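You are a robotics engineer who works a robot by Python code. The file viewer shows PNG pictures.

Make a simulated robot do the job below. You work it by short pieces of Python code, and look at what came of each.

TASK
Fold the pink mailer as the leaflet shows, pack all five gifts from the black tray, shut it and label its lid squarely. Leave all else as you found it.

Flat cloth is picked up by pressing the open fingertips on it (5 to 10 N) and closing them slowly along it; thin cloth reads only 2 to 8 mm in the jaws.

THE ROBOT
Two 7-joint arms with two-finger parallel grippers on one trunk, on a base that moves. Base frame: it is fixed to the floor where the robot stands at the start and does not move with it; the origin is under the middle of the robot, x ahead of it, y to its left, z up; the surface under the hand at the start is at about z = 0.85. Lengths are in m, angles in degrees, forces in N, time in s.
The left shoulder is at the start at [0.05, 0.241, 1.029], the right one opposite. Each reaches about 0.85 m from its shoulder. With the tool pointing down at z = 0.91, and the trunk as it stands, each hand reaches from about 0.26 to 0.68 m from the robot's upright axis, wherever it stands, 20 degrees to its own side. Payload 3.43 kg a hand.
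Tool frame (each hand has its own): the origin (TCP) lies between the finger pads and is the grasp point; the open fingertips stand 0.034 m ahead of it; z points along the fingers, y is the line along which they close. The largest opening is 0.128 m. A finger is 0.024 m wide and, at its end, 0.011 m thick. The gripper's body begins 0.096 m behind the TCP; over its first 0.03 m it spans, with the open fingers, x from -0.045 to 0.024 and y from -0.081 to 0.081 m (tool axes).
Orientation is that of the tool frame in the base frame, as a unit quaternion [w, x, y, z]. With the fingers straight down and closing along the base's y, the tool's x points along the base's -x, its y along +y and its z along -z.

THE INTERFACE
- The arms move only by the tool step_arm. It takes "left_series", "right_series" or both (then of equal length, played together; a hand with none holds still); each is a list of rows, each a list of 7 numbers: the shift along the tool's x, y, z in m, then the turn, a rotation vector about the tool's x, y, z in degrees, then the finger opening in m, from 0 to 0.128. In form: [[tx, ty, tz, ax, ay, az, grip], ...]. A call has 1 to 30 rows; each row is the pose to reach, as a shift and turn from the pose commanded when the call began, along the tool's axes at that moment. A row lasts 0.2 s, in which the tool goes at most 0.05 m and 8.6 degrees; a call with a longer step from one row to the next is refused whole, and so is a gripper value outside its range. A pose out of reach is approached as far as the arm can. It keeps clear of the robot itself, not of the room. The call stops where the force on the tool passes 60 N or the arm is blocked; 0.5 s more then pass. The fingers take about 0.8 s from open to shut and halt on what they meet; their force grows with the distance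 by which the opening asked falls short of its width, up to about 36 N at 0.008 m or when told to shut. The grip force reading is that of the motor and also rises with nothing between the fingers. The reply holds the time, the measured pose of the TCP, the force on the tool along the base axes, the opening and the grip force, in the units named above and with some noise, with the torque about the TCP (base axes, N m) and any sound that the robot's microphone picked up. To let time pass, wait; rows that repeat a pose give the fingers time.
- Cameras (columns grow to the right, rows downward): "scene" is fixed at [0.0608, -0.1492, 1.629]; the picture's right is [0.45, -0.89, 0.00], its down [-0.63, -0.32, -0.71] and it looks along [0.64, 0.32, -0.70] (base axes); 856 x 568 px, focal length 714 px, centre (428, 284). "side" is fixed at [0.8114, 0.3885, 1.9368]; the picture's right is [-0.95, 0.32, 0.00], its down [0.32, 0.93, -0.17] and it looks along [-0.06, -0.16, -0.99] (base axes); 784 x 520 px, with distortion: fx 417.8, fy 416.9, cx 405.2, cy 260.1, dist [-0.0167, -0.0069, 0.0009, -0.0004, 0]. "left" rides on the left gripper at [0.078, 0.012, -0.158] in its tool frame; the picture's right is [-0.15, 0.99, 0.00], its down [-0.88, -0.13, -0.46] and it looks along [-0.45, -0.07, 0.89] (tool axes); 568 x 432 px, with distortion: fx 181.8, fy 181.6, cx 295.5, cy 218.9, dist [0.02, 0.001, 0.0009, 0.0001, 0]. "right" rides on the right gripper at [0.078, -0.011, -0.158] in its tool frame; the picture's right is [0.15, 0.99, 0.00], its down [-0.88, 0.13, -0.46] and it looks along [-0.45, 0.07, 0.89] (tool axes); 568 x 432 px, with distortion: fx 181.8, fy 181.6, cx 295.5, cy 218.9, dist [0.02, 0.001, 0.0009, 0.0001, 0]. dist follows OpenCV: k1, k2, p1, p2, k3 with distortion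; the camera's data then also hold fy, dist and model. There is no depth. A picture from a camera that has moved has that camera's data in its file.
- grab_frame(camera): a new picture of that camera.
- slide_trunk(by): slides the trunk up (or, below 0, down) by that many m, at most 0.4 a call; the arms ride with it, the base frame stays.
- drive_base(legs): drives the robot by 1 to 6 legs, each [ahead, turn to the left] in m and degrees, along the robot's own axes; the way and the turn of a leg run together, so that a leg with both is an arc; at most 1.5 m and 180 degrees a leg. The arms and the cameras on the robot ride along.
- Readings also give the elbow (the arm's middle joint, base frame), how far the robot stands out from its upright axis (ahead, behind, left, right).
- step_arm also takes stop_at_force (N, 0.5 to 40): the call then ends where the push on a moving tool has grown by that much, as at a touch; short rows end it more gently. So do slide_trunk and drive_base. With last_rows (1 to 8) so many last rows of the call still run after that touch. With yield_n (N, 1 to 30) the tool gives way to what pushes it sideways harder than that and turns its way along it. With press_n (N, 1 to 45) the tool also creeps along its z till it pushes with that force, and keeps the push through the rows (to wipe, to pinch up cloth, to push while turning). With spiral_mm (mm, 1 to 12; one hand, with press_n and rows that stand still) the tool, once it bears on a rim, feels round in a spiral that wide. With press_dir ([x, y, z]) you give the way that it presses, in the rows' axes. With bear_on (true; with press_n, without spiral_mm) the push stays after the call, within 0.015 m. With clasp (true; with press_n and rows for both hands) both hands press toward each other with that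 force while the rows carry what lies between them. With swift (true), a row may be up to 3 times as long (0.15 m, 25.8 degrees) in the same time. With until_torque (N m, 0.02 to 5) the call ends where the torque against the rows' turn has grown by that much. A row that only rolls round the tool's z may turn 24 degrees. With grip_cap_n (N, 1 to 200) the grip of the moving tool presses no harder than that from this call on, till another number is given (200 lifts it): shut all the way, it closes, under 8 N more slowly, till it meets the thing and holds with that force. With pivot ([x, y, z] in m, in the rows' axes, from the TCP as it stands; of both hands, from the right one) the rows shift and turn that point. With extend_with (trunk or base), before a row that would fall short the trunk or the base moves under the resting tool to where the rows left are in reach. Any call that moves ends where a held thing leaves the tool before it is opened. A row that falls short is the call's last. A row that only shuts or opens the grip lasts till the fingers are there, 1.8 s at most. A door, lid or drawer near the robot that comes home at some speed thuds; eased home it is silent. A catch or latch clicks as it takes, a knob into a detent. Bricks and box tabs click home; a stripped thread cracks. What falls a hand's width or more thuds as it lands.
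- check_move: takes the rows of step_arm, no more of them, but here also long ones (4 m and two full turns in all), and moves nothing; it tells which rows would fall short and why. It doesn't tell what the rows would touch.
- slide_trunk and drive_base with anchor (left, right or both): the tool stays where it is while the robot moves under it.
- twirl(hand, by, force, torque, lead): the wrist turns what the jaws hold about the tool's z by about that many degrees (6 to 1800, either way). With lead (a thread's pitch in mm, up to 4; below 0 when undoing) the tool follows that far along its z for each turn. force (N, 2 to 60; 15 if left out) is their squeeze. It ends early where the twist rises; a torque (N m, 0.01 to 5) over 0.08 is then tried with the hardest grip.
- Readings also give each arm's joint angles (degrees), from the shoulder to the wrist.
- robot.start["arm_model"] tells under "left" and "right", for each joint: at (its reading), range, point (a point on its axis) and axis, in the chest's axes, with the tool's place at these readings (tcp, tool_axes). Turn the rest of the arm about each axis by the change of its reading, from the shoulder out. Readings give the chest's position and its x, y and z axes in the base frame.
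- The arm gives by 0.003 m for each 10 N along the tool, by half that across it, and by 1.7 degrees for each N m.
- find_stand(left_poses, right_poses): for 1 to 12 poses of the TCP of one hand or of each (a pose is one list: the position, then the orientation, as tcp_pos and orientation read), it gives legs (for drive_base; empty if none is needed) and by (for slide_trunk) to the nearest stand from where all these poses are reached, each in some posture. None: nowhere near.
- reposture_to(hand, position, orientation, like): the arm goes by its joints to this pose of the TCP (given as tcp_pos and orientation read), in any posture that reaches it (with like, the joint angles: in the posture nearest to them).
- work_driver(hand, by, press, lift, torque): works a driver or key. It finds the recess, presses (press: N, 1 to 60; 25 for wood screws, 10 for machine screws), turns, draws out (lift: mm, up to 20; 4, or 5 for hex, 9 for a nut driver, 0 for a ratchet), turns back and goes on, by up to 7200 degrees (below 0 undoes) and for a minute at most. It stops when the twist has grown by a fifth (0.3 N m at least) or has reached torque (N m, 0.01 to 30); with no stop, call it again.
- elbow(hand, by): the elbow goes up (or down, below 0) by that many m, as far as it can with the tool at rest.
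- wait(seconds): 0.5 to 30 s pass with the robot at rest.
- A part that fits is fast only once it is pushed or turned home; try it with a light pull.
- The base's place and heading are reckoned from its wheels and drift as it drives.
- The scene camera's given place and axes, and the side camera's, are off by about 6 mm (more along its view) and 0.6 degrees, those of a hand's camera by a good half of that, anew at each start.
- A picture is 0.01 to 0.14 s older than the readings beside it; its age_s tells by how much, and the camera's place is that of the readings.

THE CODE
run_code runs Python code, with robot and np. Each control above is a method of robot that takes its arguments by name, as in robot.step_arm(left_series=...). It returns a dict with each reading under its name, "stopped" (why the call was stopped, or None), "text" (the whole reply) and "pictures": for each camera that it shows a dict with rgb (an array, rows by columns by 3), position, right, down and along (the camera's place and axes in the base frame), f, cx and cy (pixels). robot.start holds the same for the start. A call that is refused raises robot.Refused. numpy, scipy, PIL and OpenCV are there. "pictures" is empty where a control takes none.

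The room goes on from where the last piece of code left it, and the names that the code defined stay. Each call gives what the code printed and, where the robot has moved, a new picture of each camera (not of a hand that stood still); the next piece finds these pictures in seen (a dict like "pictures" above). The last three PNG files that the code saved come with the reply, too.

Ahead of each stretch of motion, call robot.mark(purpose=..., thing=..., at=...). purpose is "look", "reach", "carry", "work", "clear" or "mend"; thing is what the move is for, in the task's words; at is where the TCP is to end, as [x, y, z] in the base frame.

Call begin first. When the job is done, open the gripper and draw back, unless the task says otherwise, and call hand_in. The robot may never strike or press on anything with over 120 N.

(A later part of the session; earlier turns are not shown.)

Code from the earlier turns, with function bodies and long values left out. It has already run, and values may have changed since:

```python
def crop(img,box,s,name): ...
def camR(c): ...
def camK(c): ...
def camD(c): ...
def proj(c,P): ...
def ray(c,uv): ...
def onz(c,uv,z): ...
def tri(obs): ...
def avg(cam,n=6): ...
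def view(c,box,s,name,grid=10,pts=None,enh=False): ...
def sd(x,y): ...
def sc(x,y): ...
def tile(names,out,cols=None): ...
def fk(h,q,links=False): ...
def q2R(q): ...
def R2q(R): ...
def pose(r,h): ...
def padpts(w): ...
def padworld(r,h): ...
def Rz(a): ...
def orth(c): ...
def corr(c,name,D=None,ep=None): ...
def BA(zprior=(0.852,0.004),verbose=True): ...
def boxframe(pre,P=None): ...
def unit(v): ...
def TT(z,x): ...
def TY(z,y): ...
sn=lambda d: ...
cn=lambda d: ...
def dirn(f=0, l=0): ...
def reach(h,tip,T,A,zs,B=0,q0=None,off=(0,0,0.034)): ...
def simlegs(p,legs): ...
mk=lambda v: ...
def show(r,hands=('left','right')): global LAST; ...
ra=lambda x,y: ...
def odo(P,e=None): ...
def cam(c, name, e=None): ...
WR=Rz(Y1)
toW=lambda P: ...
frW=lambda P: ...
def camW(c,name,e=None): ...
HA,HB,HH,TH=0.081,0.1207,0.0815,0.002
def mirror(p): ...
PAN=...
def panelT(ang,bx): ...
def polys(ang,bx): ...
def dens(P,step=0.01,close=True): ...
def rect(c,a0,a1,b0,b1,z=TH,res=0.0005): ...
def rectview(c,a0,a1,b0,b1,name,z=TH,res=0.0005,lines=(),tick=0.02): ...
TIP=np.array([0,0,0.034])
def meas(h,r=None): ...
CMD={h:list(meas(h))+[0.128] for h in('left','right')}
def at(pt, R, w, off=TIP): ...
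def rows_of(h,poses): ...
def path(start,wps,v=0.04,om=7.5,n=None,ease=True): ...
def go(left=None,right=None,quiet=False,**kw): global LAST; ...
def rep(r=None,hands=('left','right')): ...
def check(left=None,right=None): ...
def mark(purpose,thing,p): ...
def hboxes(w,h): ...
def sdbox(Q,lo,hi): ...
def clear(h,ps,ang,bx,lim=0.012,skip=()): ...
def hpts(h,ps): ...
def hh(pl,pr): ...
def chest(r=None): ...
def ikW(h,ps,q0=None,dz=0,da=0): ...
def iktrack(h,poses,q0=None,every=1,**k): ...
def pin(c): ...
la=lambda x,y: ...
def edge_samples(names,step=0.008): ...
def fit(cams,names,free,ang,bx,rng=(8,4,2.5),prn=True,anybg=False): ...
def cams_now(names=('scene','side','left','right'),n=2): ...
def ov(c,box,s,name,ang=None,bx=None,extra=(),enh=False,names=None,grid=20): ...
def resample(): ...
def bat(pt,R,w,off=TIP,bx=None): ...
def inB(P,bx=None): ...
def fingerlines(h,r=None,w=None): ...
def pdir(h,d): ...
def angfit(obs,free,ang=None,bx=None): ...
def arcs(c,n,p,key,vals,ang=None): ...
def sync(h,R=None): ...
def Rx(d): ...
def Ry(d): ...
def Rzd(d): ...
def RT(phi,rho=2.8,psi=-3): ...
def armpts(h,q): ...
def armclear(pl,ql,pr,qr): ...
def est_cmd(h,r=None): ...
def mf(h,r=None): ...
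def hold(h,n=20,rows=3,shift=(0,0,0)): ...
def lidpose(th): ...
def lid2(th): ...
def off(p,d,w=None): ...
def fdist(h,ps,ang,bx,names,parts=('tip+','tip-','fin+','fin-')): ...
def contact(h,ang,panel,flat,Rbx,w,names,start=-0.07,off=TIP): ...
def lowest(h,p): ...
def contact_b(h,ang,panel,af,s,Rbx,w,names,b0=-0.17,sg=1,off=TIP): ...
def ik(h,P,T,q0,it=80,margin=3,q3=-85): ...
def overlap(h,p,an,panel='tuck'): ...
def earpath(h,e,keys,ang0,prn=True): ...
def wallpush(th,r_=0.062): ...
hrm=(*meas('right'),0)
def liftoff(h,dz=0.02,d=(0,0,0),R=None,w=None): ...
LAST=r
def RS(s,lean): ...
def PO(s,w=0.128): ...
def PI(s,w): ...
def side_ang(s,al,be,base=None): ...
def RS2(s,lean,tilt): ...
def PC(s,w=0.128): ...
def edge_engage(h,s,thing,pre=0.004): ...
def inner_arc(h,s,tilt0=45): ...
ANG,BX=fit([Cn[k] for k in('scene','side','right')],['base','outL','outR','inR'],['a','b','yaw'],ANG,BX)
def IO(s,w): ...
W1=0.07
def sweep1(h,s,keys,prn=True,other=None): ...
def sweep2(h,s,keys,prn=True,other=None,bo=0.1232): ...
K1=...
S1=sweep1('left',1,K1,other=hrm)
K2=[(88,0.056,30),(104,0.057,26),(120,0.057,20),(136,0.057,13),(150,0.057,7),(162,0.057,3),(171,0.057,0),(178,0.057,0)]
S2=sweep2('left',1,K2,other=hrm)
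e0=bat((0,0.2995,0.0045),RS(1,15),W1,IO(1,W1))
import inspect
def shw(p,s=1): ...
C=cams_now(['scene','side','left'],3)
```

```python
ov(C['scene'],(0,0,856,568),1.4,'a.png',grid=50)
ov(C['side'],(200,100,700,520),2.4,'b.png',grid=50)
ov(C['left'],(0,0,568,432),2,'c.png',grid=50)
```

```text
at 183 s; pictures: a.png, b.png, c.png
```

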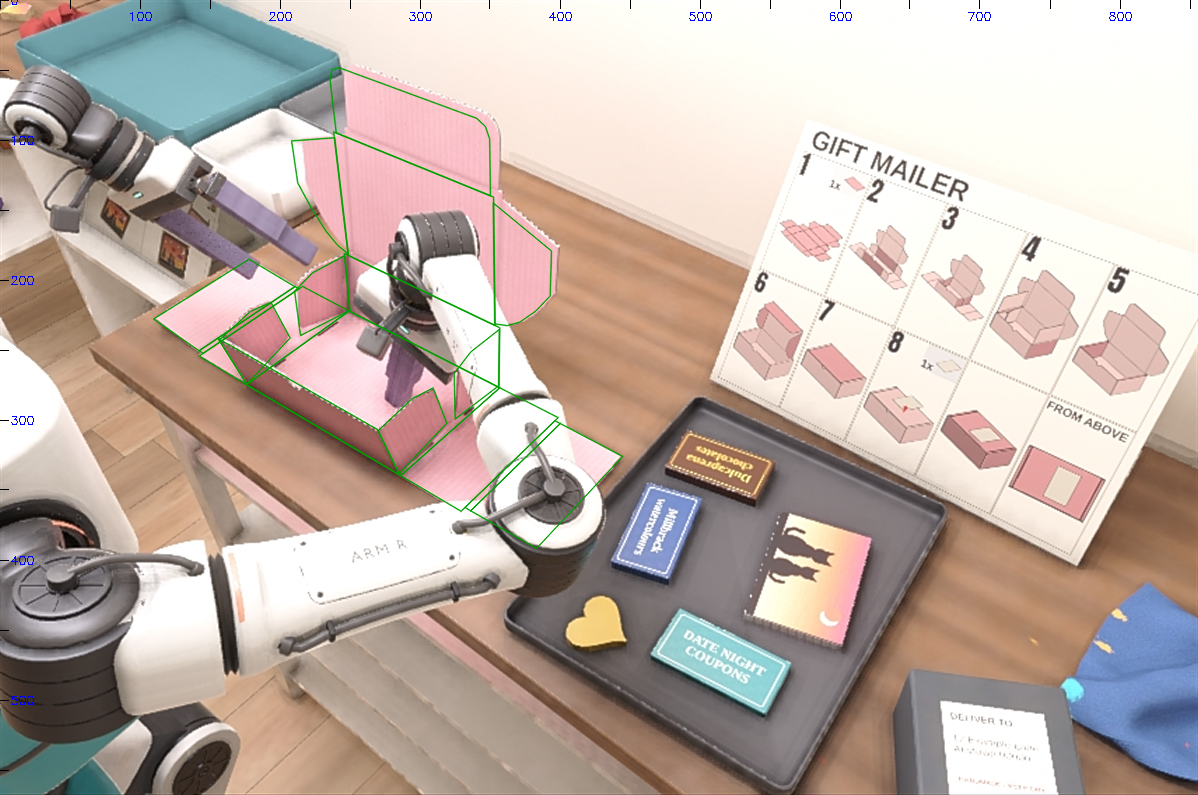

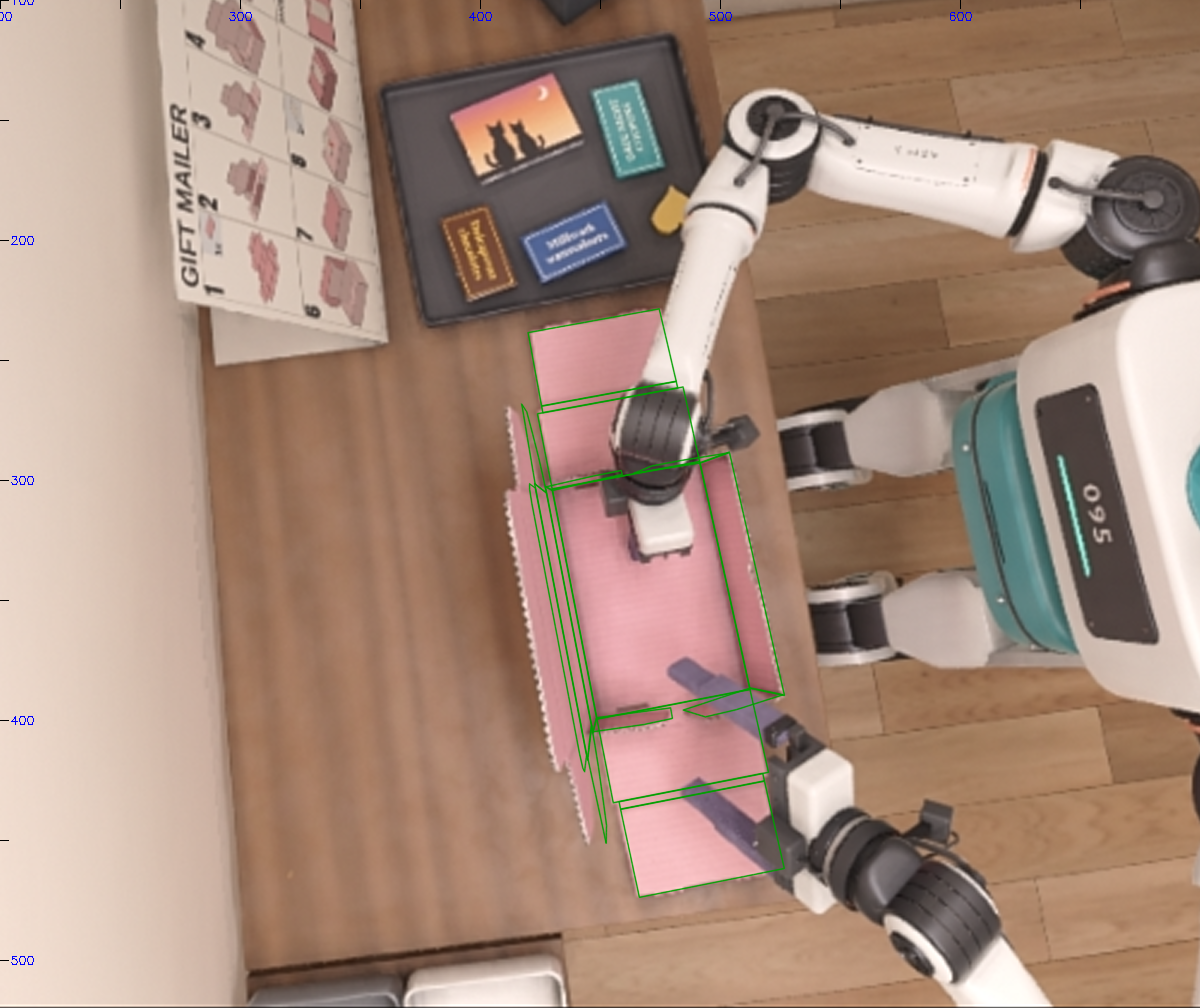

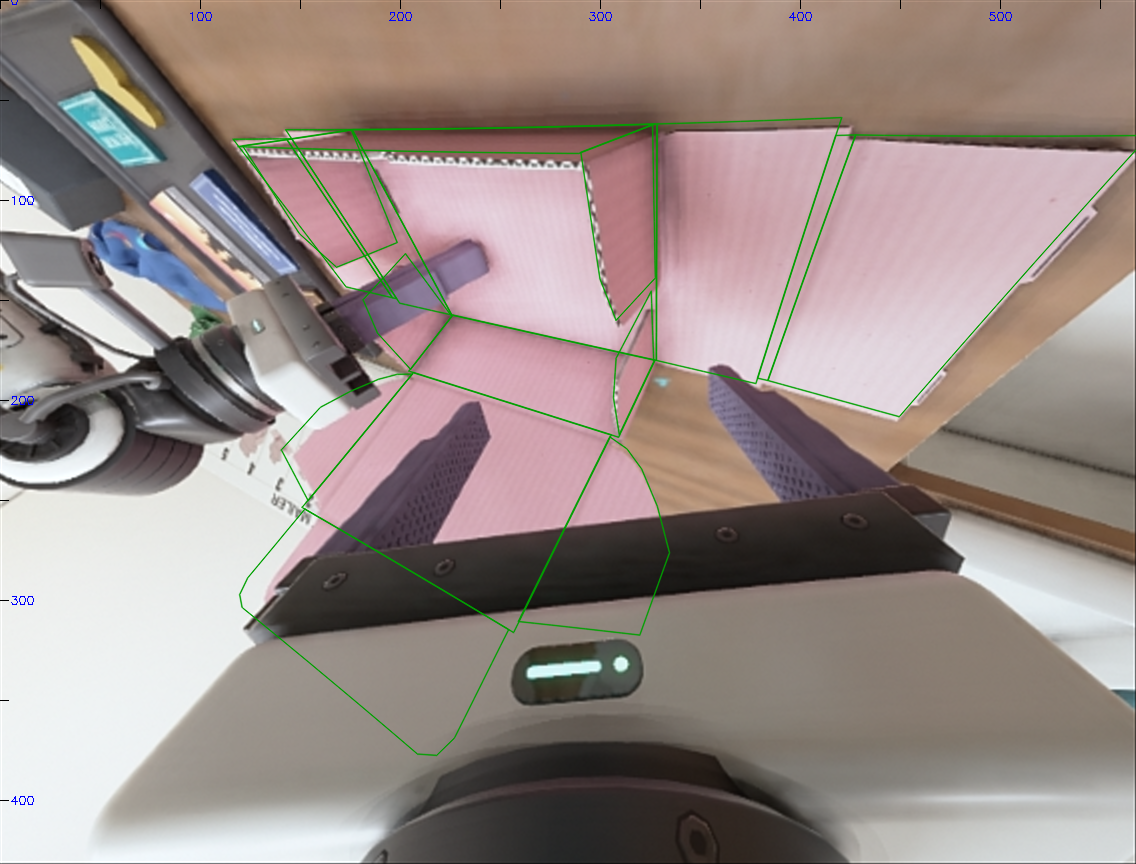

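```python
an,bx=fit([C['scene'],C['side']],['outL','inL','outR','inR','front'],['a','b','yaw','front'],ANG,BX,rng=(4,2.5))
an2,bx2=fit([C['scene'],C['side']],['lid','tuck','wingL','wingR'],['back','lid'],an,bx,rng=(10,6,3),anybg=True)
print(BX,bx)
pA=off(e0,(0,-0.03,0.085)); pB=off(e0,(0,0.004,0.03))
PL=path(CMD['left'],[pA,pB,e0],v=0.035)
print(len(PL))
for p in PL: print((inB(p[0]+p[1]@IO(1,p[2]))*1e3).round(),lowest('left',p),clear('left',p,ANG,BX)[:2])
iktrack('left',PL,every=3)
```

```text
fit {'a': -16.04, 'b': 1.42, 'yaw': 3.18, 'front': 81.6} n [54, 62] med res 0.35
fit {'back': 78.52, 'lid': 1.34} n [80, 67] med res 0.6
[np.float64(-0.016362188732113633), np.float64(0.002000209302003663), np.float64(3.4178505499715146)] [np.float64(-0.01603976272057933), np.float64(0.0014151400975050135), np.float64(3.1799791401060515)]
10
[ 12.  74. 150.] 72 []
[ 11. 110. 143.] 75 []
[  9. 153. 132.] 76 []
[  7. 193. 120.] 75 []
[  4. 229. 107.] 72 []
[  1. 261.  93.] 68 []
[  0. 287.  73.] 50 []
[  0. 303.  39.] 15 []
[  0. 302.  13.] -10 [('inL', 'tip-', 5.7)]
[ -0. 299.   4.] -19 [('inL', 'tip-', 4.6)]
  l0 err 0mm 0d [  98   66  -85  124  -91   61 -109] elbow [-0.31  0.5   0.28]
  l3 err 0mm 0d [  99   70  -85  107  -74   79 -136] elbow [-0.33  0.5   0.28]
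  l6 err 0mm 0d [  95   68  -85   92  -74   93 -152] elbow [-0.32  0.5   0.27]
  l9 err 0mm 0d [  85   70  -85   92  -78   85 -156] elbow [-0.33  0.5   0.25]
at 183 s; pictures: none, as the robot has not moved
```

```python
ANG.update(front=81.5,back=79,lid=1.3); BX=[(x+y)/2 for x,y in zip(BX,bx)]
PL=path(CMD['left'],[pA,pB,off(e0,(0,0.001,0.008)),e0],v=0.035)
mark('reach','left side wall of the mailer',e0)
go(left=PL)
P,R=meas('left'); print(inB(P+R@IO(1,W1))*1e3)
c=camW(avg('left',2),'left'); ov(c,(100,60,500,360),3,'a.png',extra=fingerlines('left'))
```

```text
t 185.7 stopped: None
  left tip [-39.1 345.1  -8.2] F [-0.3  0.  -0.6] M [ 0.   -0.01  0.  ] w 0.0699 0.0 dev [-2.4  1.  -1.1] [-0.3 -0.2  0.1] q [  93   70  -95   92  -75   82 -157]
  > right_still pressing with: 25
  > left joints allow a turn about the tool's z of: [10.0, -330.0]
[ -3.0280445  300.78503862   3.68580559]
at 186 s; pictures: scene, left, side, a.png
```

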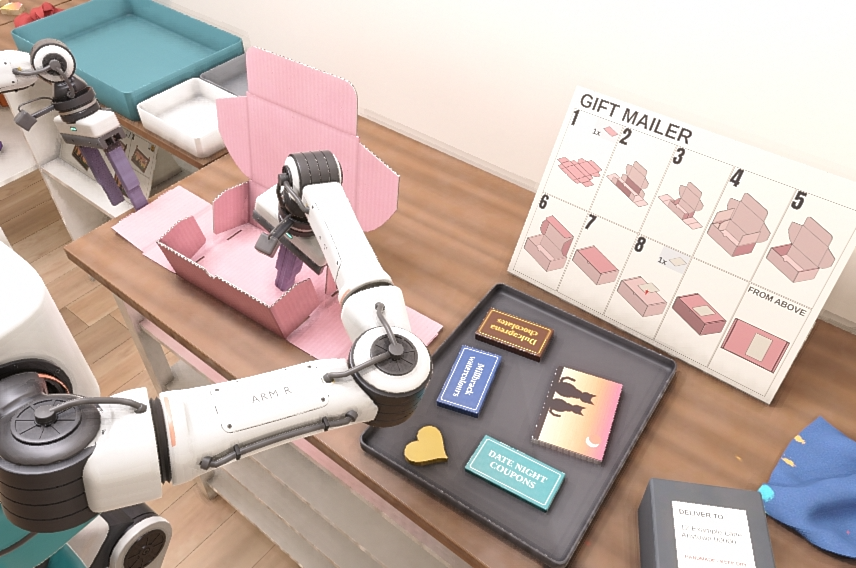

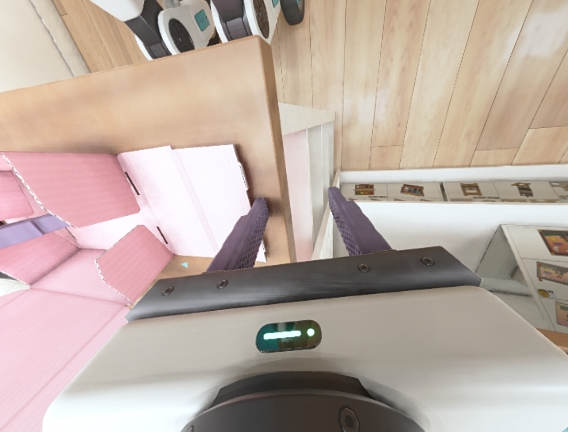

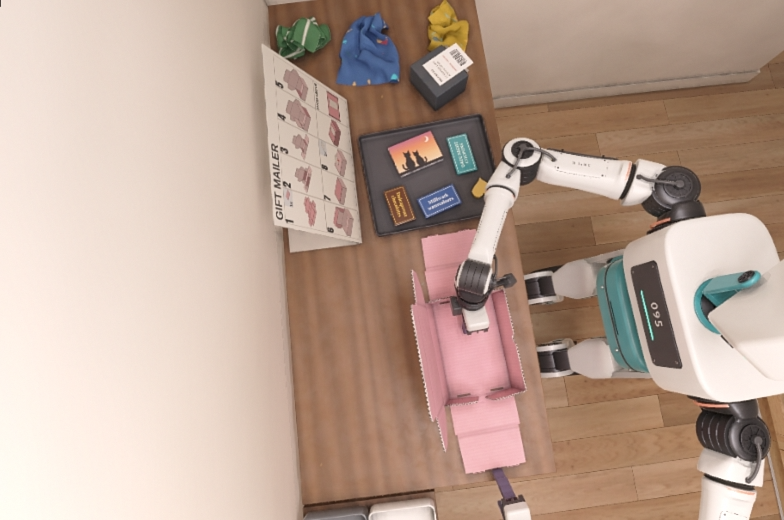

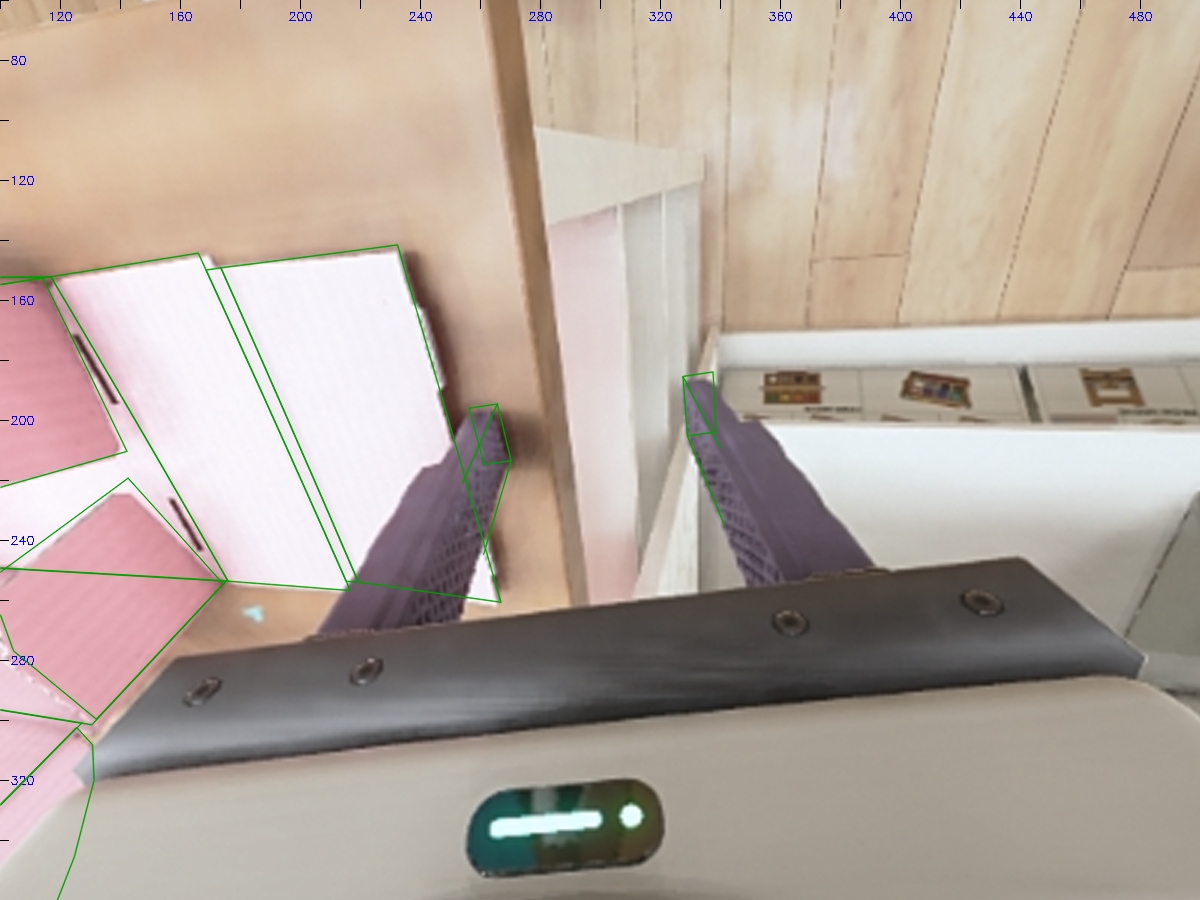

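```python
e1=off(e0,(0,-0.009,0.0008))
P1=path(CMD['left'],[e1],v=0.0045,ease=False)+path(e1,S1[:4],v=0.012,om=4,ease=False)
print(len(P1))
mark('work','left side wall of the mailer',S1[3])
go(left=P1)
P,R=meas('left'); print(inB(P+R@IO(1,W1))*1e3)
c=camW(avg('left',2),'left'); ov(c,(100,60,500,360),3,'a.png',ang=side_ang(1,28,20),extra=fingerlines('left'))
```

```text
11
t 188.9 stopped: None
  left tip [-36.  291.1  70.3] F [0.7 2.2 0.2] M [-0.02 -0.    0.01] w 0.0698 0.1 dev [-2.7 -1.6 -2.3] [-0.   0.1  0.1] q [  97   71  -91   90  -58   84 -159]
  > right_still pressing with: 25
  > left joints allow a turn about the tool's z of: [10.0, -340.0]
[ -2.94516877 251.92753227  94.11989112]
at 189 s; pictures: scene, left, side, a.png
```

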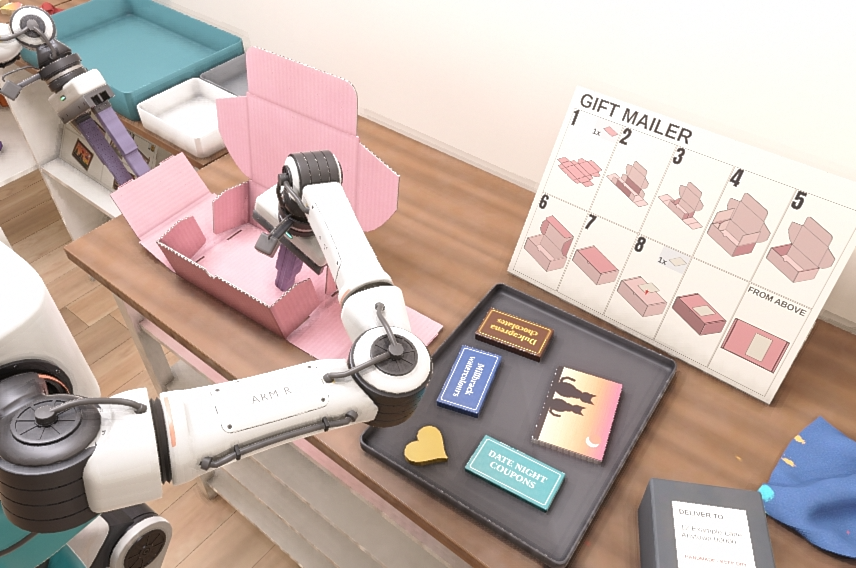

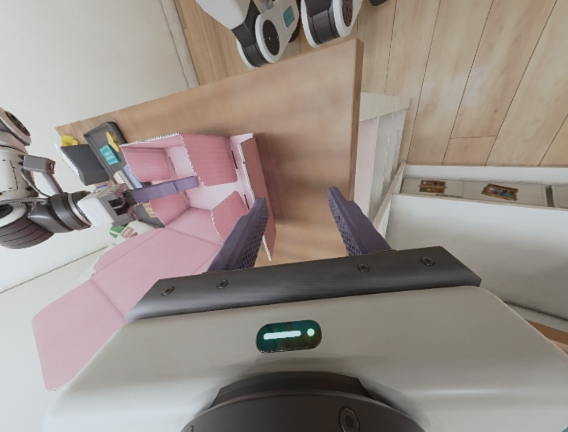

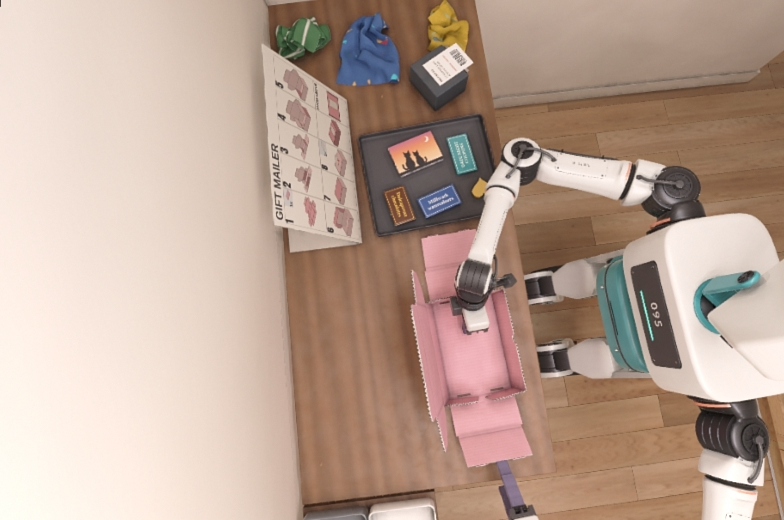

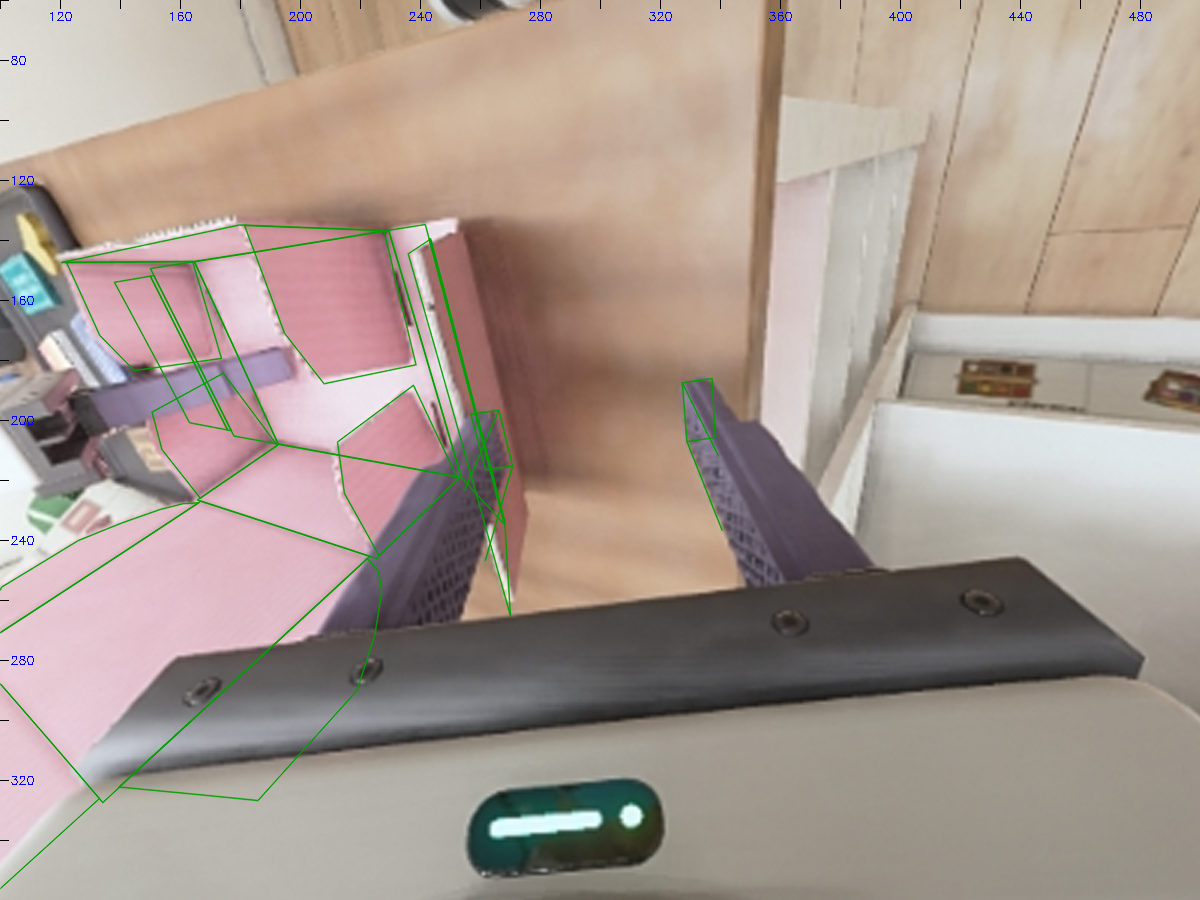

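```python
C=cams_now(['scene','side','left'],3)
a0=side_ang(1,20,36)
def fit_side(C,s,al,be,cams=('scene','side'),rng=(8,4,2.5),anybg=False):
    n='L' if s>0 else 'R'; a=side_ang(s,al,be)
    a,_=fit([C[k] for k in cams],['out'+n,'in'+n],['out'+n,'in'+n],a,BX,rng=rng,anybg=anybg)
    print('alpha',a['out'+n],'beta',a['top'+n]+a['in'+n]); return a
a1=fit_side(C,1,20,36)
ov(C['scene'],(80,110,280,280),4,'a.png',ang=a1,extra=fingerlines('left'))
ov(C['left'],(180,100,340,280),4,'b.png',ang=a1,extra=fingerlines('left'))
ov(C['side'],(430,380,560,500),5,'c.png',ang=a1,extra=fingerlines('left'))
tile(['a.png','b.png','c.png'],'d.png',2)
import os
for f in 'abc': os.remove(f+'.png')
T=panelT(a1,[0,0,0])['inL']; print('end',T[0]@[0,0.295,0]+T[1])
```

```text
fit {'outL': 17.94, 'inL': 19.88} n [21, 26] med res 0.5
alpha 17.94323667409682 beta 37.882245895834615
end [0.         0.2529237  0.10014709]
at 189 s; pictures: d.png
```

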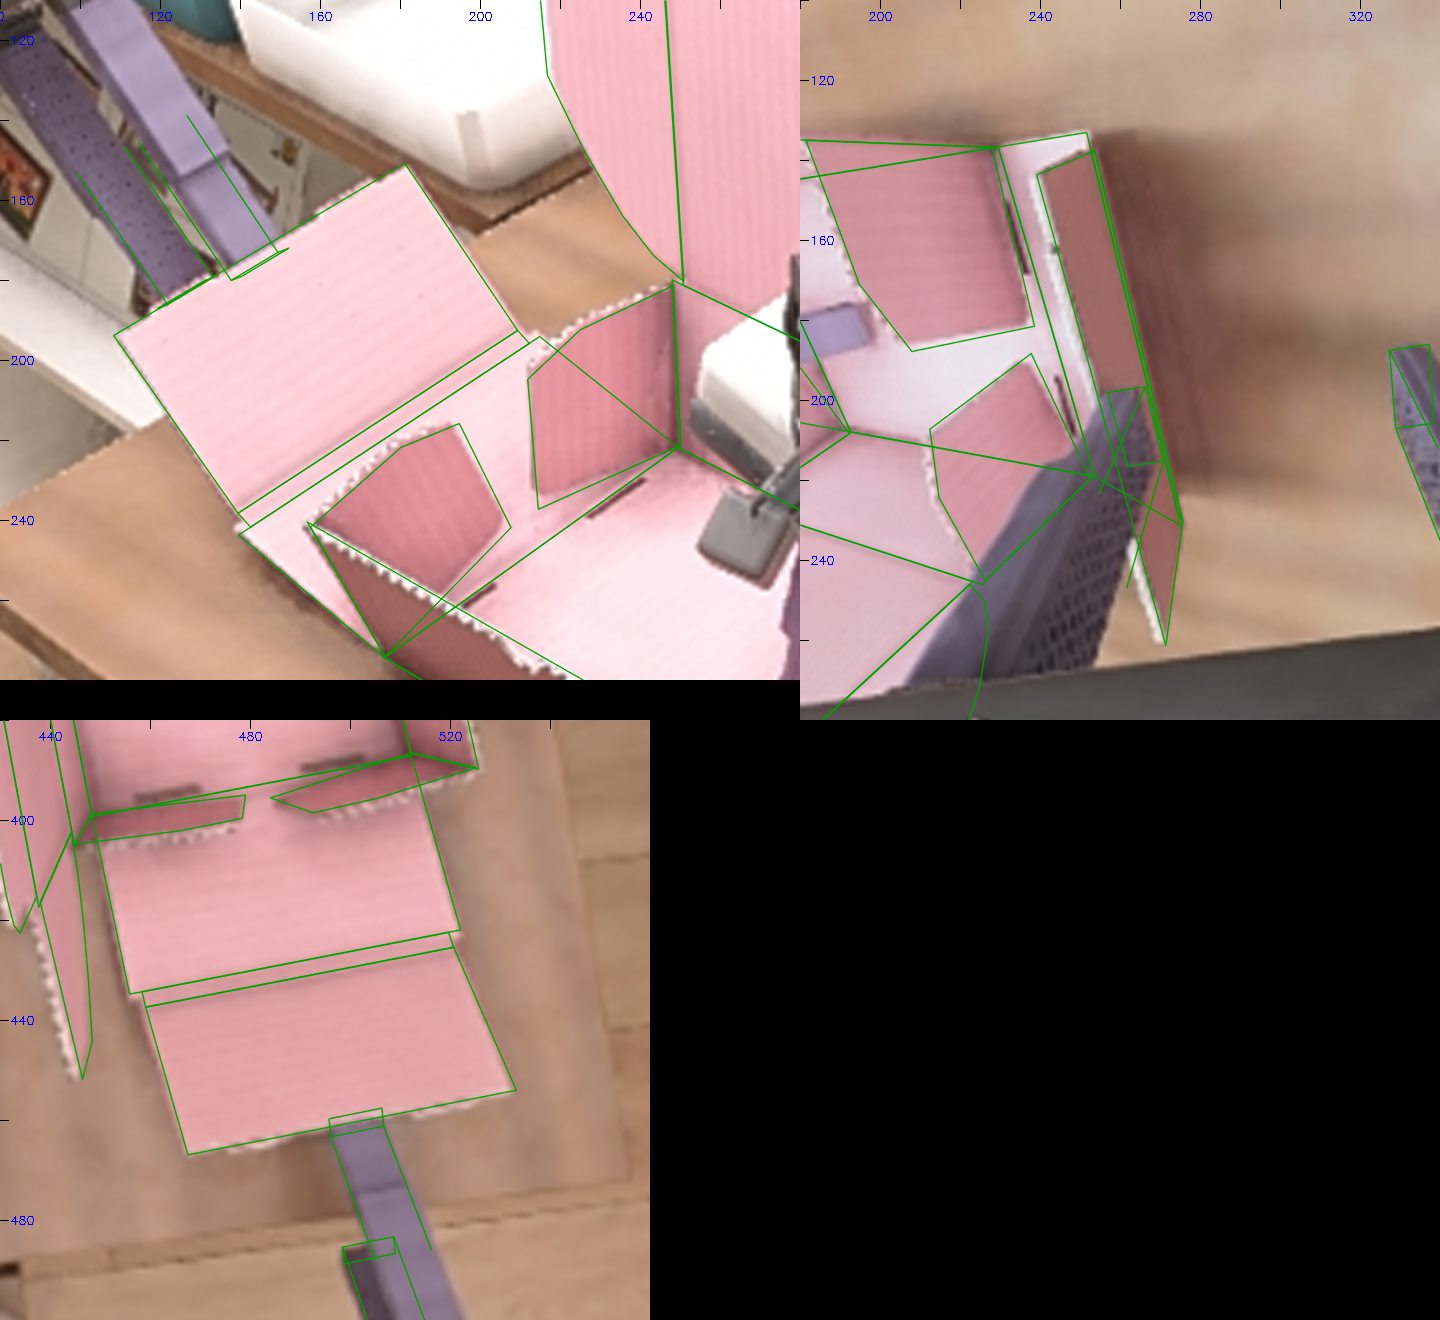

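```python
Fs=[];Ms=[]
for i in range(25):
    r=robot.grab_frame(camera='left')
    if 'left_force' not in r: print(r.keys()); break
    Fs.append(np.array(r['left_force'])@WR); Ms.append(np.array(r['left_torque'])@WR)
if Fs: print(np.mean(Fs,0).round(2),np.std(Fs,0).round(2),np.mean(Ms,0).round(3), r['clock'])
```

```text
dict_keys(['stopped', 'text', 'taken', 'pictures'])
at 189 s; pictures: none, as the robot has not moved
```

```python
from scipy.optimize import brentq
L0=0.0872
def chain(P,d,H=np.array([0.1207,0.001])):
    v=np.array(P)-H; r=np.linalg.norm(v); dd=d+0.0037
    cb=(r*r-L0*L0-dd*dd)/(2*L0*dd)
    if cb>1: return None
    be=np.arccos(max(cb,-1)); al=np.arctan2(v[1],v[0])-np.arctan2(dd*np.sin(be),L0+dd*np.cos(be))
    return np.degrees(al),np.degrees(be)
class Cr:
    def __init__(s,k,ty,h,th): s.k,s.ty,s.h=k,ty,h; s.mx=th
    def env(s,t): return s.k*(t if t<s.ty else s.ty+s.h*(t-s.ty))
    def M(s,t): return s.env(t) if t>=s.mx else s.env(s.mx)-s.k*(s.mx-t)
    def set(s,t): s.mx=max(s.mx,t)
def sim(pts,ty1,ty2,h,rho,mu=0.45,a0=18,b0=38,d0=0.078,pr=False):
    c2=Cr(1,ty2,h,b0); c2.k=0.135/c2.env(b0); c1=Cr(1,ty1,h,a0); c1.k=rho*0.135/c1.env(a0)
    d=d0; out=[]
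    def ft(P,d):
        ab=chain(P,d)
        if ab is None: return 9
        al,be=ab; dd=d+0.0037; M1=c1.M(al)+(max(al-88,0)*0.1); M2=c2.M(be)
        if M2<1e-3: return 9
        Fn=M2/dd; return (M1-Fn*(dd+L0*cn(be)))/(L0*max(sn(be),1e-3))/Fn
    for P in pts:
        f=ft(P,d); n=0
        while abs(f)>mu and n<2000:
            d+=0.0001*np.sign(f); f2=ft(P,d); n+=1
            if np.sign(f2)!=np.sign(f): break
            f=f2
            if d>0.0835 or d<0.0: break
        if d>0.0835: out.append((np.nan,np.nan,d)); break
        if d<0: out.append((-1,-1,d)); break
        al,be=chain(P,d); c1.set(al); c2.set(be); out.append((al,be,d))
    return np.array(out)
def poly2(k,n=12):
    k=np.array(k)/1e3; return np.vstack([np.linspace(k[i],k[i+1],n+1)[1:] for i in range(len(k)-1)])
cands={'plan':[(252,94),(226.5,120.8),(191,143),(152,157),(119,161),(91,158)],
 'r150':[(252,94),(225,110),(190,130),(152,144),(119,148),(91,145)],
 'horiz':[(252,94),(225,98),(190,106),(152,115),(119,120),(100,120)],
 'dive':[(252,94),(228,80),(195,88),(152,108),(119,115),(100,118)]}
for k,c in cands.items():
    print(k)
    for ty1,ty2,h,rho in[(25,50,.35,1.57),(25,50,.1,1.57),(15,30,.35,1.57),(15,30,.1,1.57),(25,30,.2,1.57),(25,50,.35,1.9),(25,30,.1,1.9),(10,50,.2,1.57)]:
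        o=sim(poly2(c),ty1,ty2,h,rho); print('  ',(ty1,ty2,h,rho),[tuple(np.round([x[0],x[1],x[2]*1e3]).astype(int).tolist()) for x in o[11::12]] ,'END' if len(o)==60 else 'lost %d'%len(o))
```

```text
plan
code76:44: RuntimeWarning: invalid value encountered in cast
  o=sim(poly2(c),ty1,ty2,h,rho); print('  ',(ty1,ty2,h,rho),[tuple(np.round([x[0],x[1],x[2]*1e3]).astype(int).tolist()) for x in o[11::12]] ,'END' if len(o)==60 else 'lost %d'%len(o))
   (25, 50, 0.35, 1.57) [(28, 41, 80), (-9223372036854775808, -9223372036854775808, 84)] lost 24
   (25, 50, 0.1, 1.57) [(29, 40, 79), (43, 43, 79), (56, 46, 82)] lost 46
   (15, 30, 0.35, 1.57) [(30, 38, 78), (-9223372036854775808, -9223372036854775808, 84)] lost 24
   (15, 30, 0.1, 1.57) [(30, 38, 78), (44, 41, 78), (59, 40, 79), (70, 43, 81)] lost 52
   (25, 30, 0.2, 1.57) [(-9223372036854775808, -9223372036854775808, 84)] lost 12
   (25, 50, 0.35, 1.9) [] lost 11
   (25, 30, 0.1, 1.9) [] lost 8
   (10, 50, 0.2, 1.57) [(30, 38, 78), (44, 41, 78), (-9223372036854775808, -9223372036854775808, 84)] lost 36
r150
   (25, 50, 0.35, 1.57) [(22, 52, 77), (34, 58, 77)] lost 35
   (25, 50, 0.1, 1.57) [(22, 52, 77), (34, 58, 77), (50, 58, 77), (63, 57, 77), (72, 60, 79)] END
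   (15, 30, 0.35, 1.57) [(20, 53, 78), (33, 60, 78)] lost 35
   (15, 30, 0.1, 1.57) [(20, 53, 78), (33, 60, 78), (49, 60, 78), (61, 61, 80)] lost 56
   (25, 30, 0.2, 1.57) [(20, 53, 78)] lost 22
   (25, 50, 0.35, 1.9) [(20, 53, 78)] lost 23
   (25, 30, 0.1, 1.9) [(20, 54, 79)] lost 16
   (10, 50, 0.2, 1.57) [(24, 47, 74), (36, 55, 74), (52, 55, 74), (60, 63, 81)] lost 50
horiz
   (25, 50, 0.35, 1.57) [(21, 51, 66), (24, 74, 66), (39, 83, 66)] lost 45
   (25, 50, 0.1, 1.57) [(20, 51, 67), (24, 74, 67), (38, 83, 67)] lost 46
   (15, 30, 0.35, 1.57) [(17, 57, 71), (21, 78, 71), (35, 87, 71)] lost 46
   (15, 30, 0.1, 1.57) [(15, 60, 74), (19, 81, 74), (34, 88, 74)] lost 43
   (25, 30, 0.2, 1.57) [(15, 60, 73), (19, 80, 73)] lost 32
   (25, 50, 0.35, 1.9) [(15, 59, 73), (20, 80, 73)] lost 33
   (25, 30, 0.1, 1.9) [(12, 65, 78), (16, 84, 78)] lost 28
   (10, 50, 0.2, 1.57) [(25, 42, 61), (33, 62, 55), (47, 73, 55), (63, 72, 55), (65, 80, 67)] END
dive
   (25, 50, 0.35, 1.57) [(21, 40, 50), (25, 70, 47), (48, 75, 47), (56, 85, 62)] lost 58
   (25, 50, 0.1, 1.57) [(21, 40, 50), (25, 70, 47), (48, 75, 47), (66, 71, 47), (75, 67, 50)] END
   (15, 30, 0.35, 1.57) [(23, 35, 48), (40, 35, 28), (63, 43, 27), (79, 44, 30), (72, 73, 55)] END
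   (15, 30, 0.1, 1.57) [(25, 32, 47), (43, 25, 26), (69, 21, 22), (85, 23, 25), (89, 36, 33)] END
   (25, 30, 0.2, 1.57) [(20, 44, 52), (21, 76, 52), (36, 89, 64)] lost 42
   (25, 50, 0.35, 1.9) [(18, 47, 54), (21, 77, 53), (29, 96, 75)] lost 39
   (25, 30, 0.1, 1.9) [(12, 58, 61), (15, 83, 61)] lost 32
   (10, 50, 0.2, 1.57) [(24, 33, 48), (42, 29, 26), (68, 26, 23), (83, 31, 26), (88, 40, 34)] END
at 189 s; pictures: none, as the robot has not moved
```

```python
LAST=robot.wait(seconds=1.0); rep(hands=('left',)); print(mf('left'),mf('left')@Rzd(BX[2]))
```

```text
t 189.9 stopped: None
  left tip [-36.  291.1  70.4] F [1.1 1.3 0.2] M [-0.01  0.02  0.05] w 0.0696 0.0 dev [-2.8 -1.4 -2.1] [ 0.  -0.   0.2] q [  97   71  -91   90  -58   84 -159]
  > left_mean force: [1.1, 1.48, -0.09]
  > right_mean force: [-4.34, -2.17, 24.16]
  > right_still pressing with: 25
[ 0.78093233  1.67049235 -0.09      ] [ 0.87576694  1.62278534 -0.09      ]
at 190 s; pictures: scene, side
```

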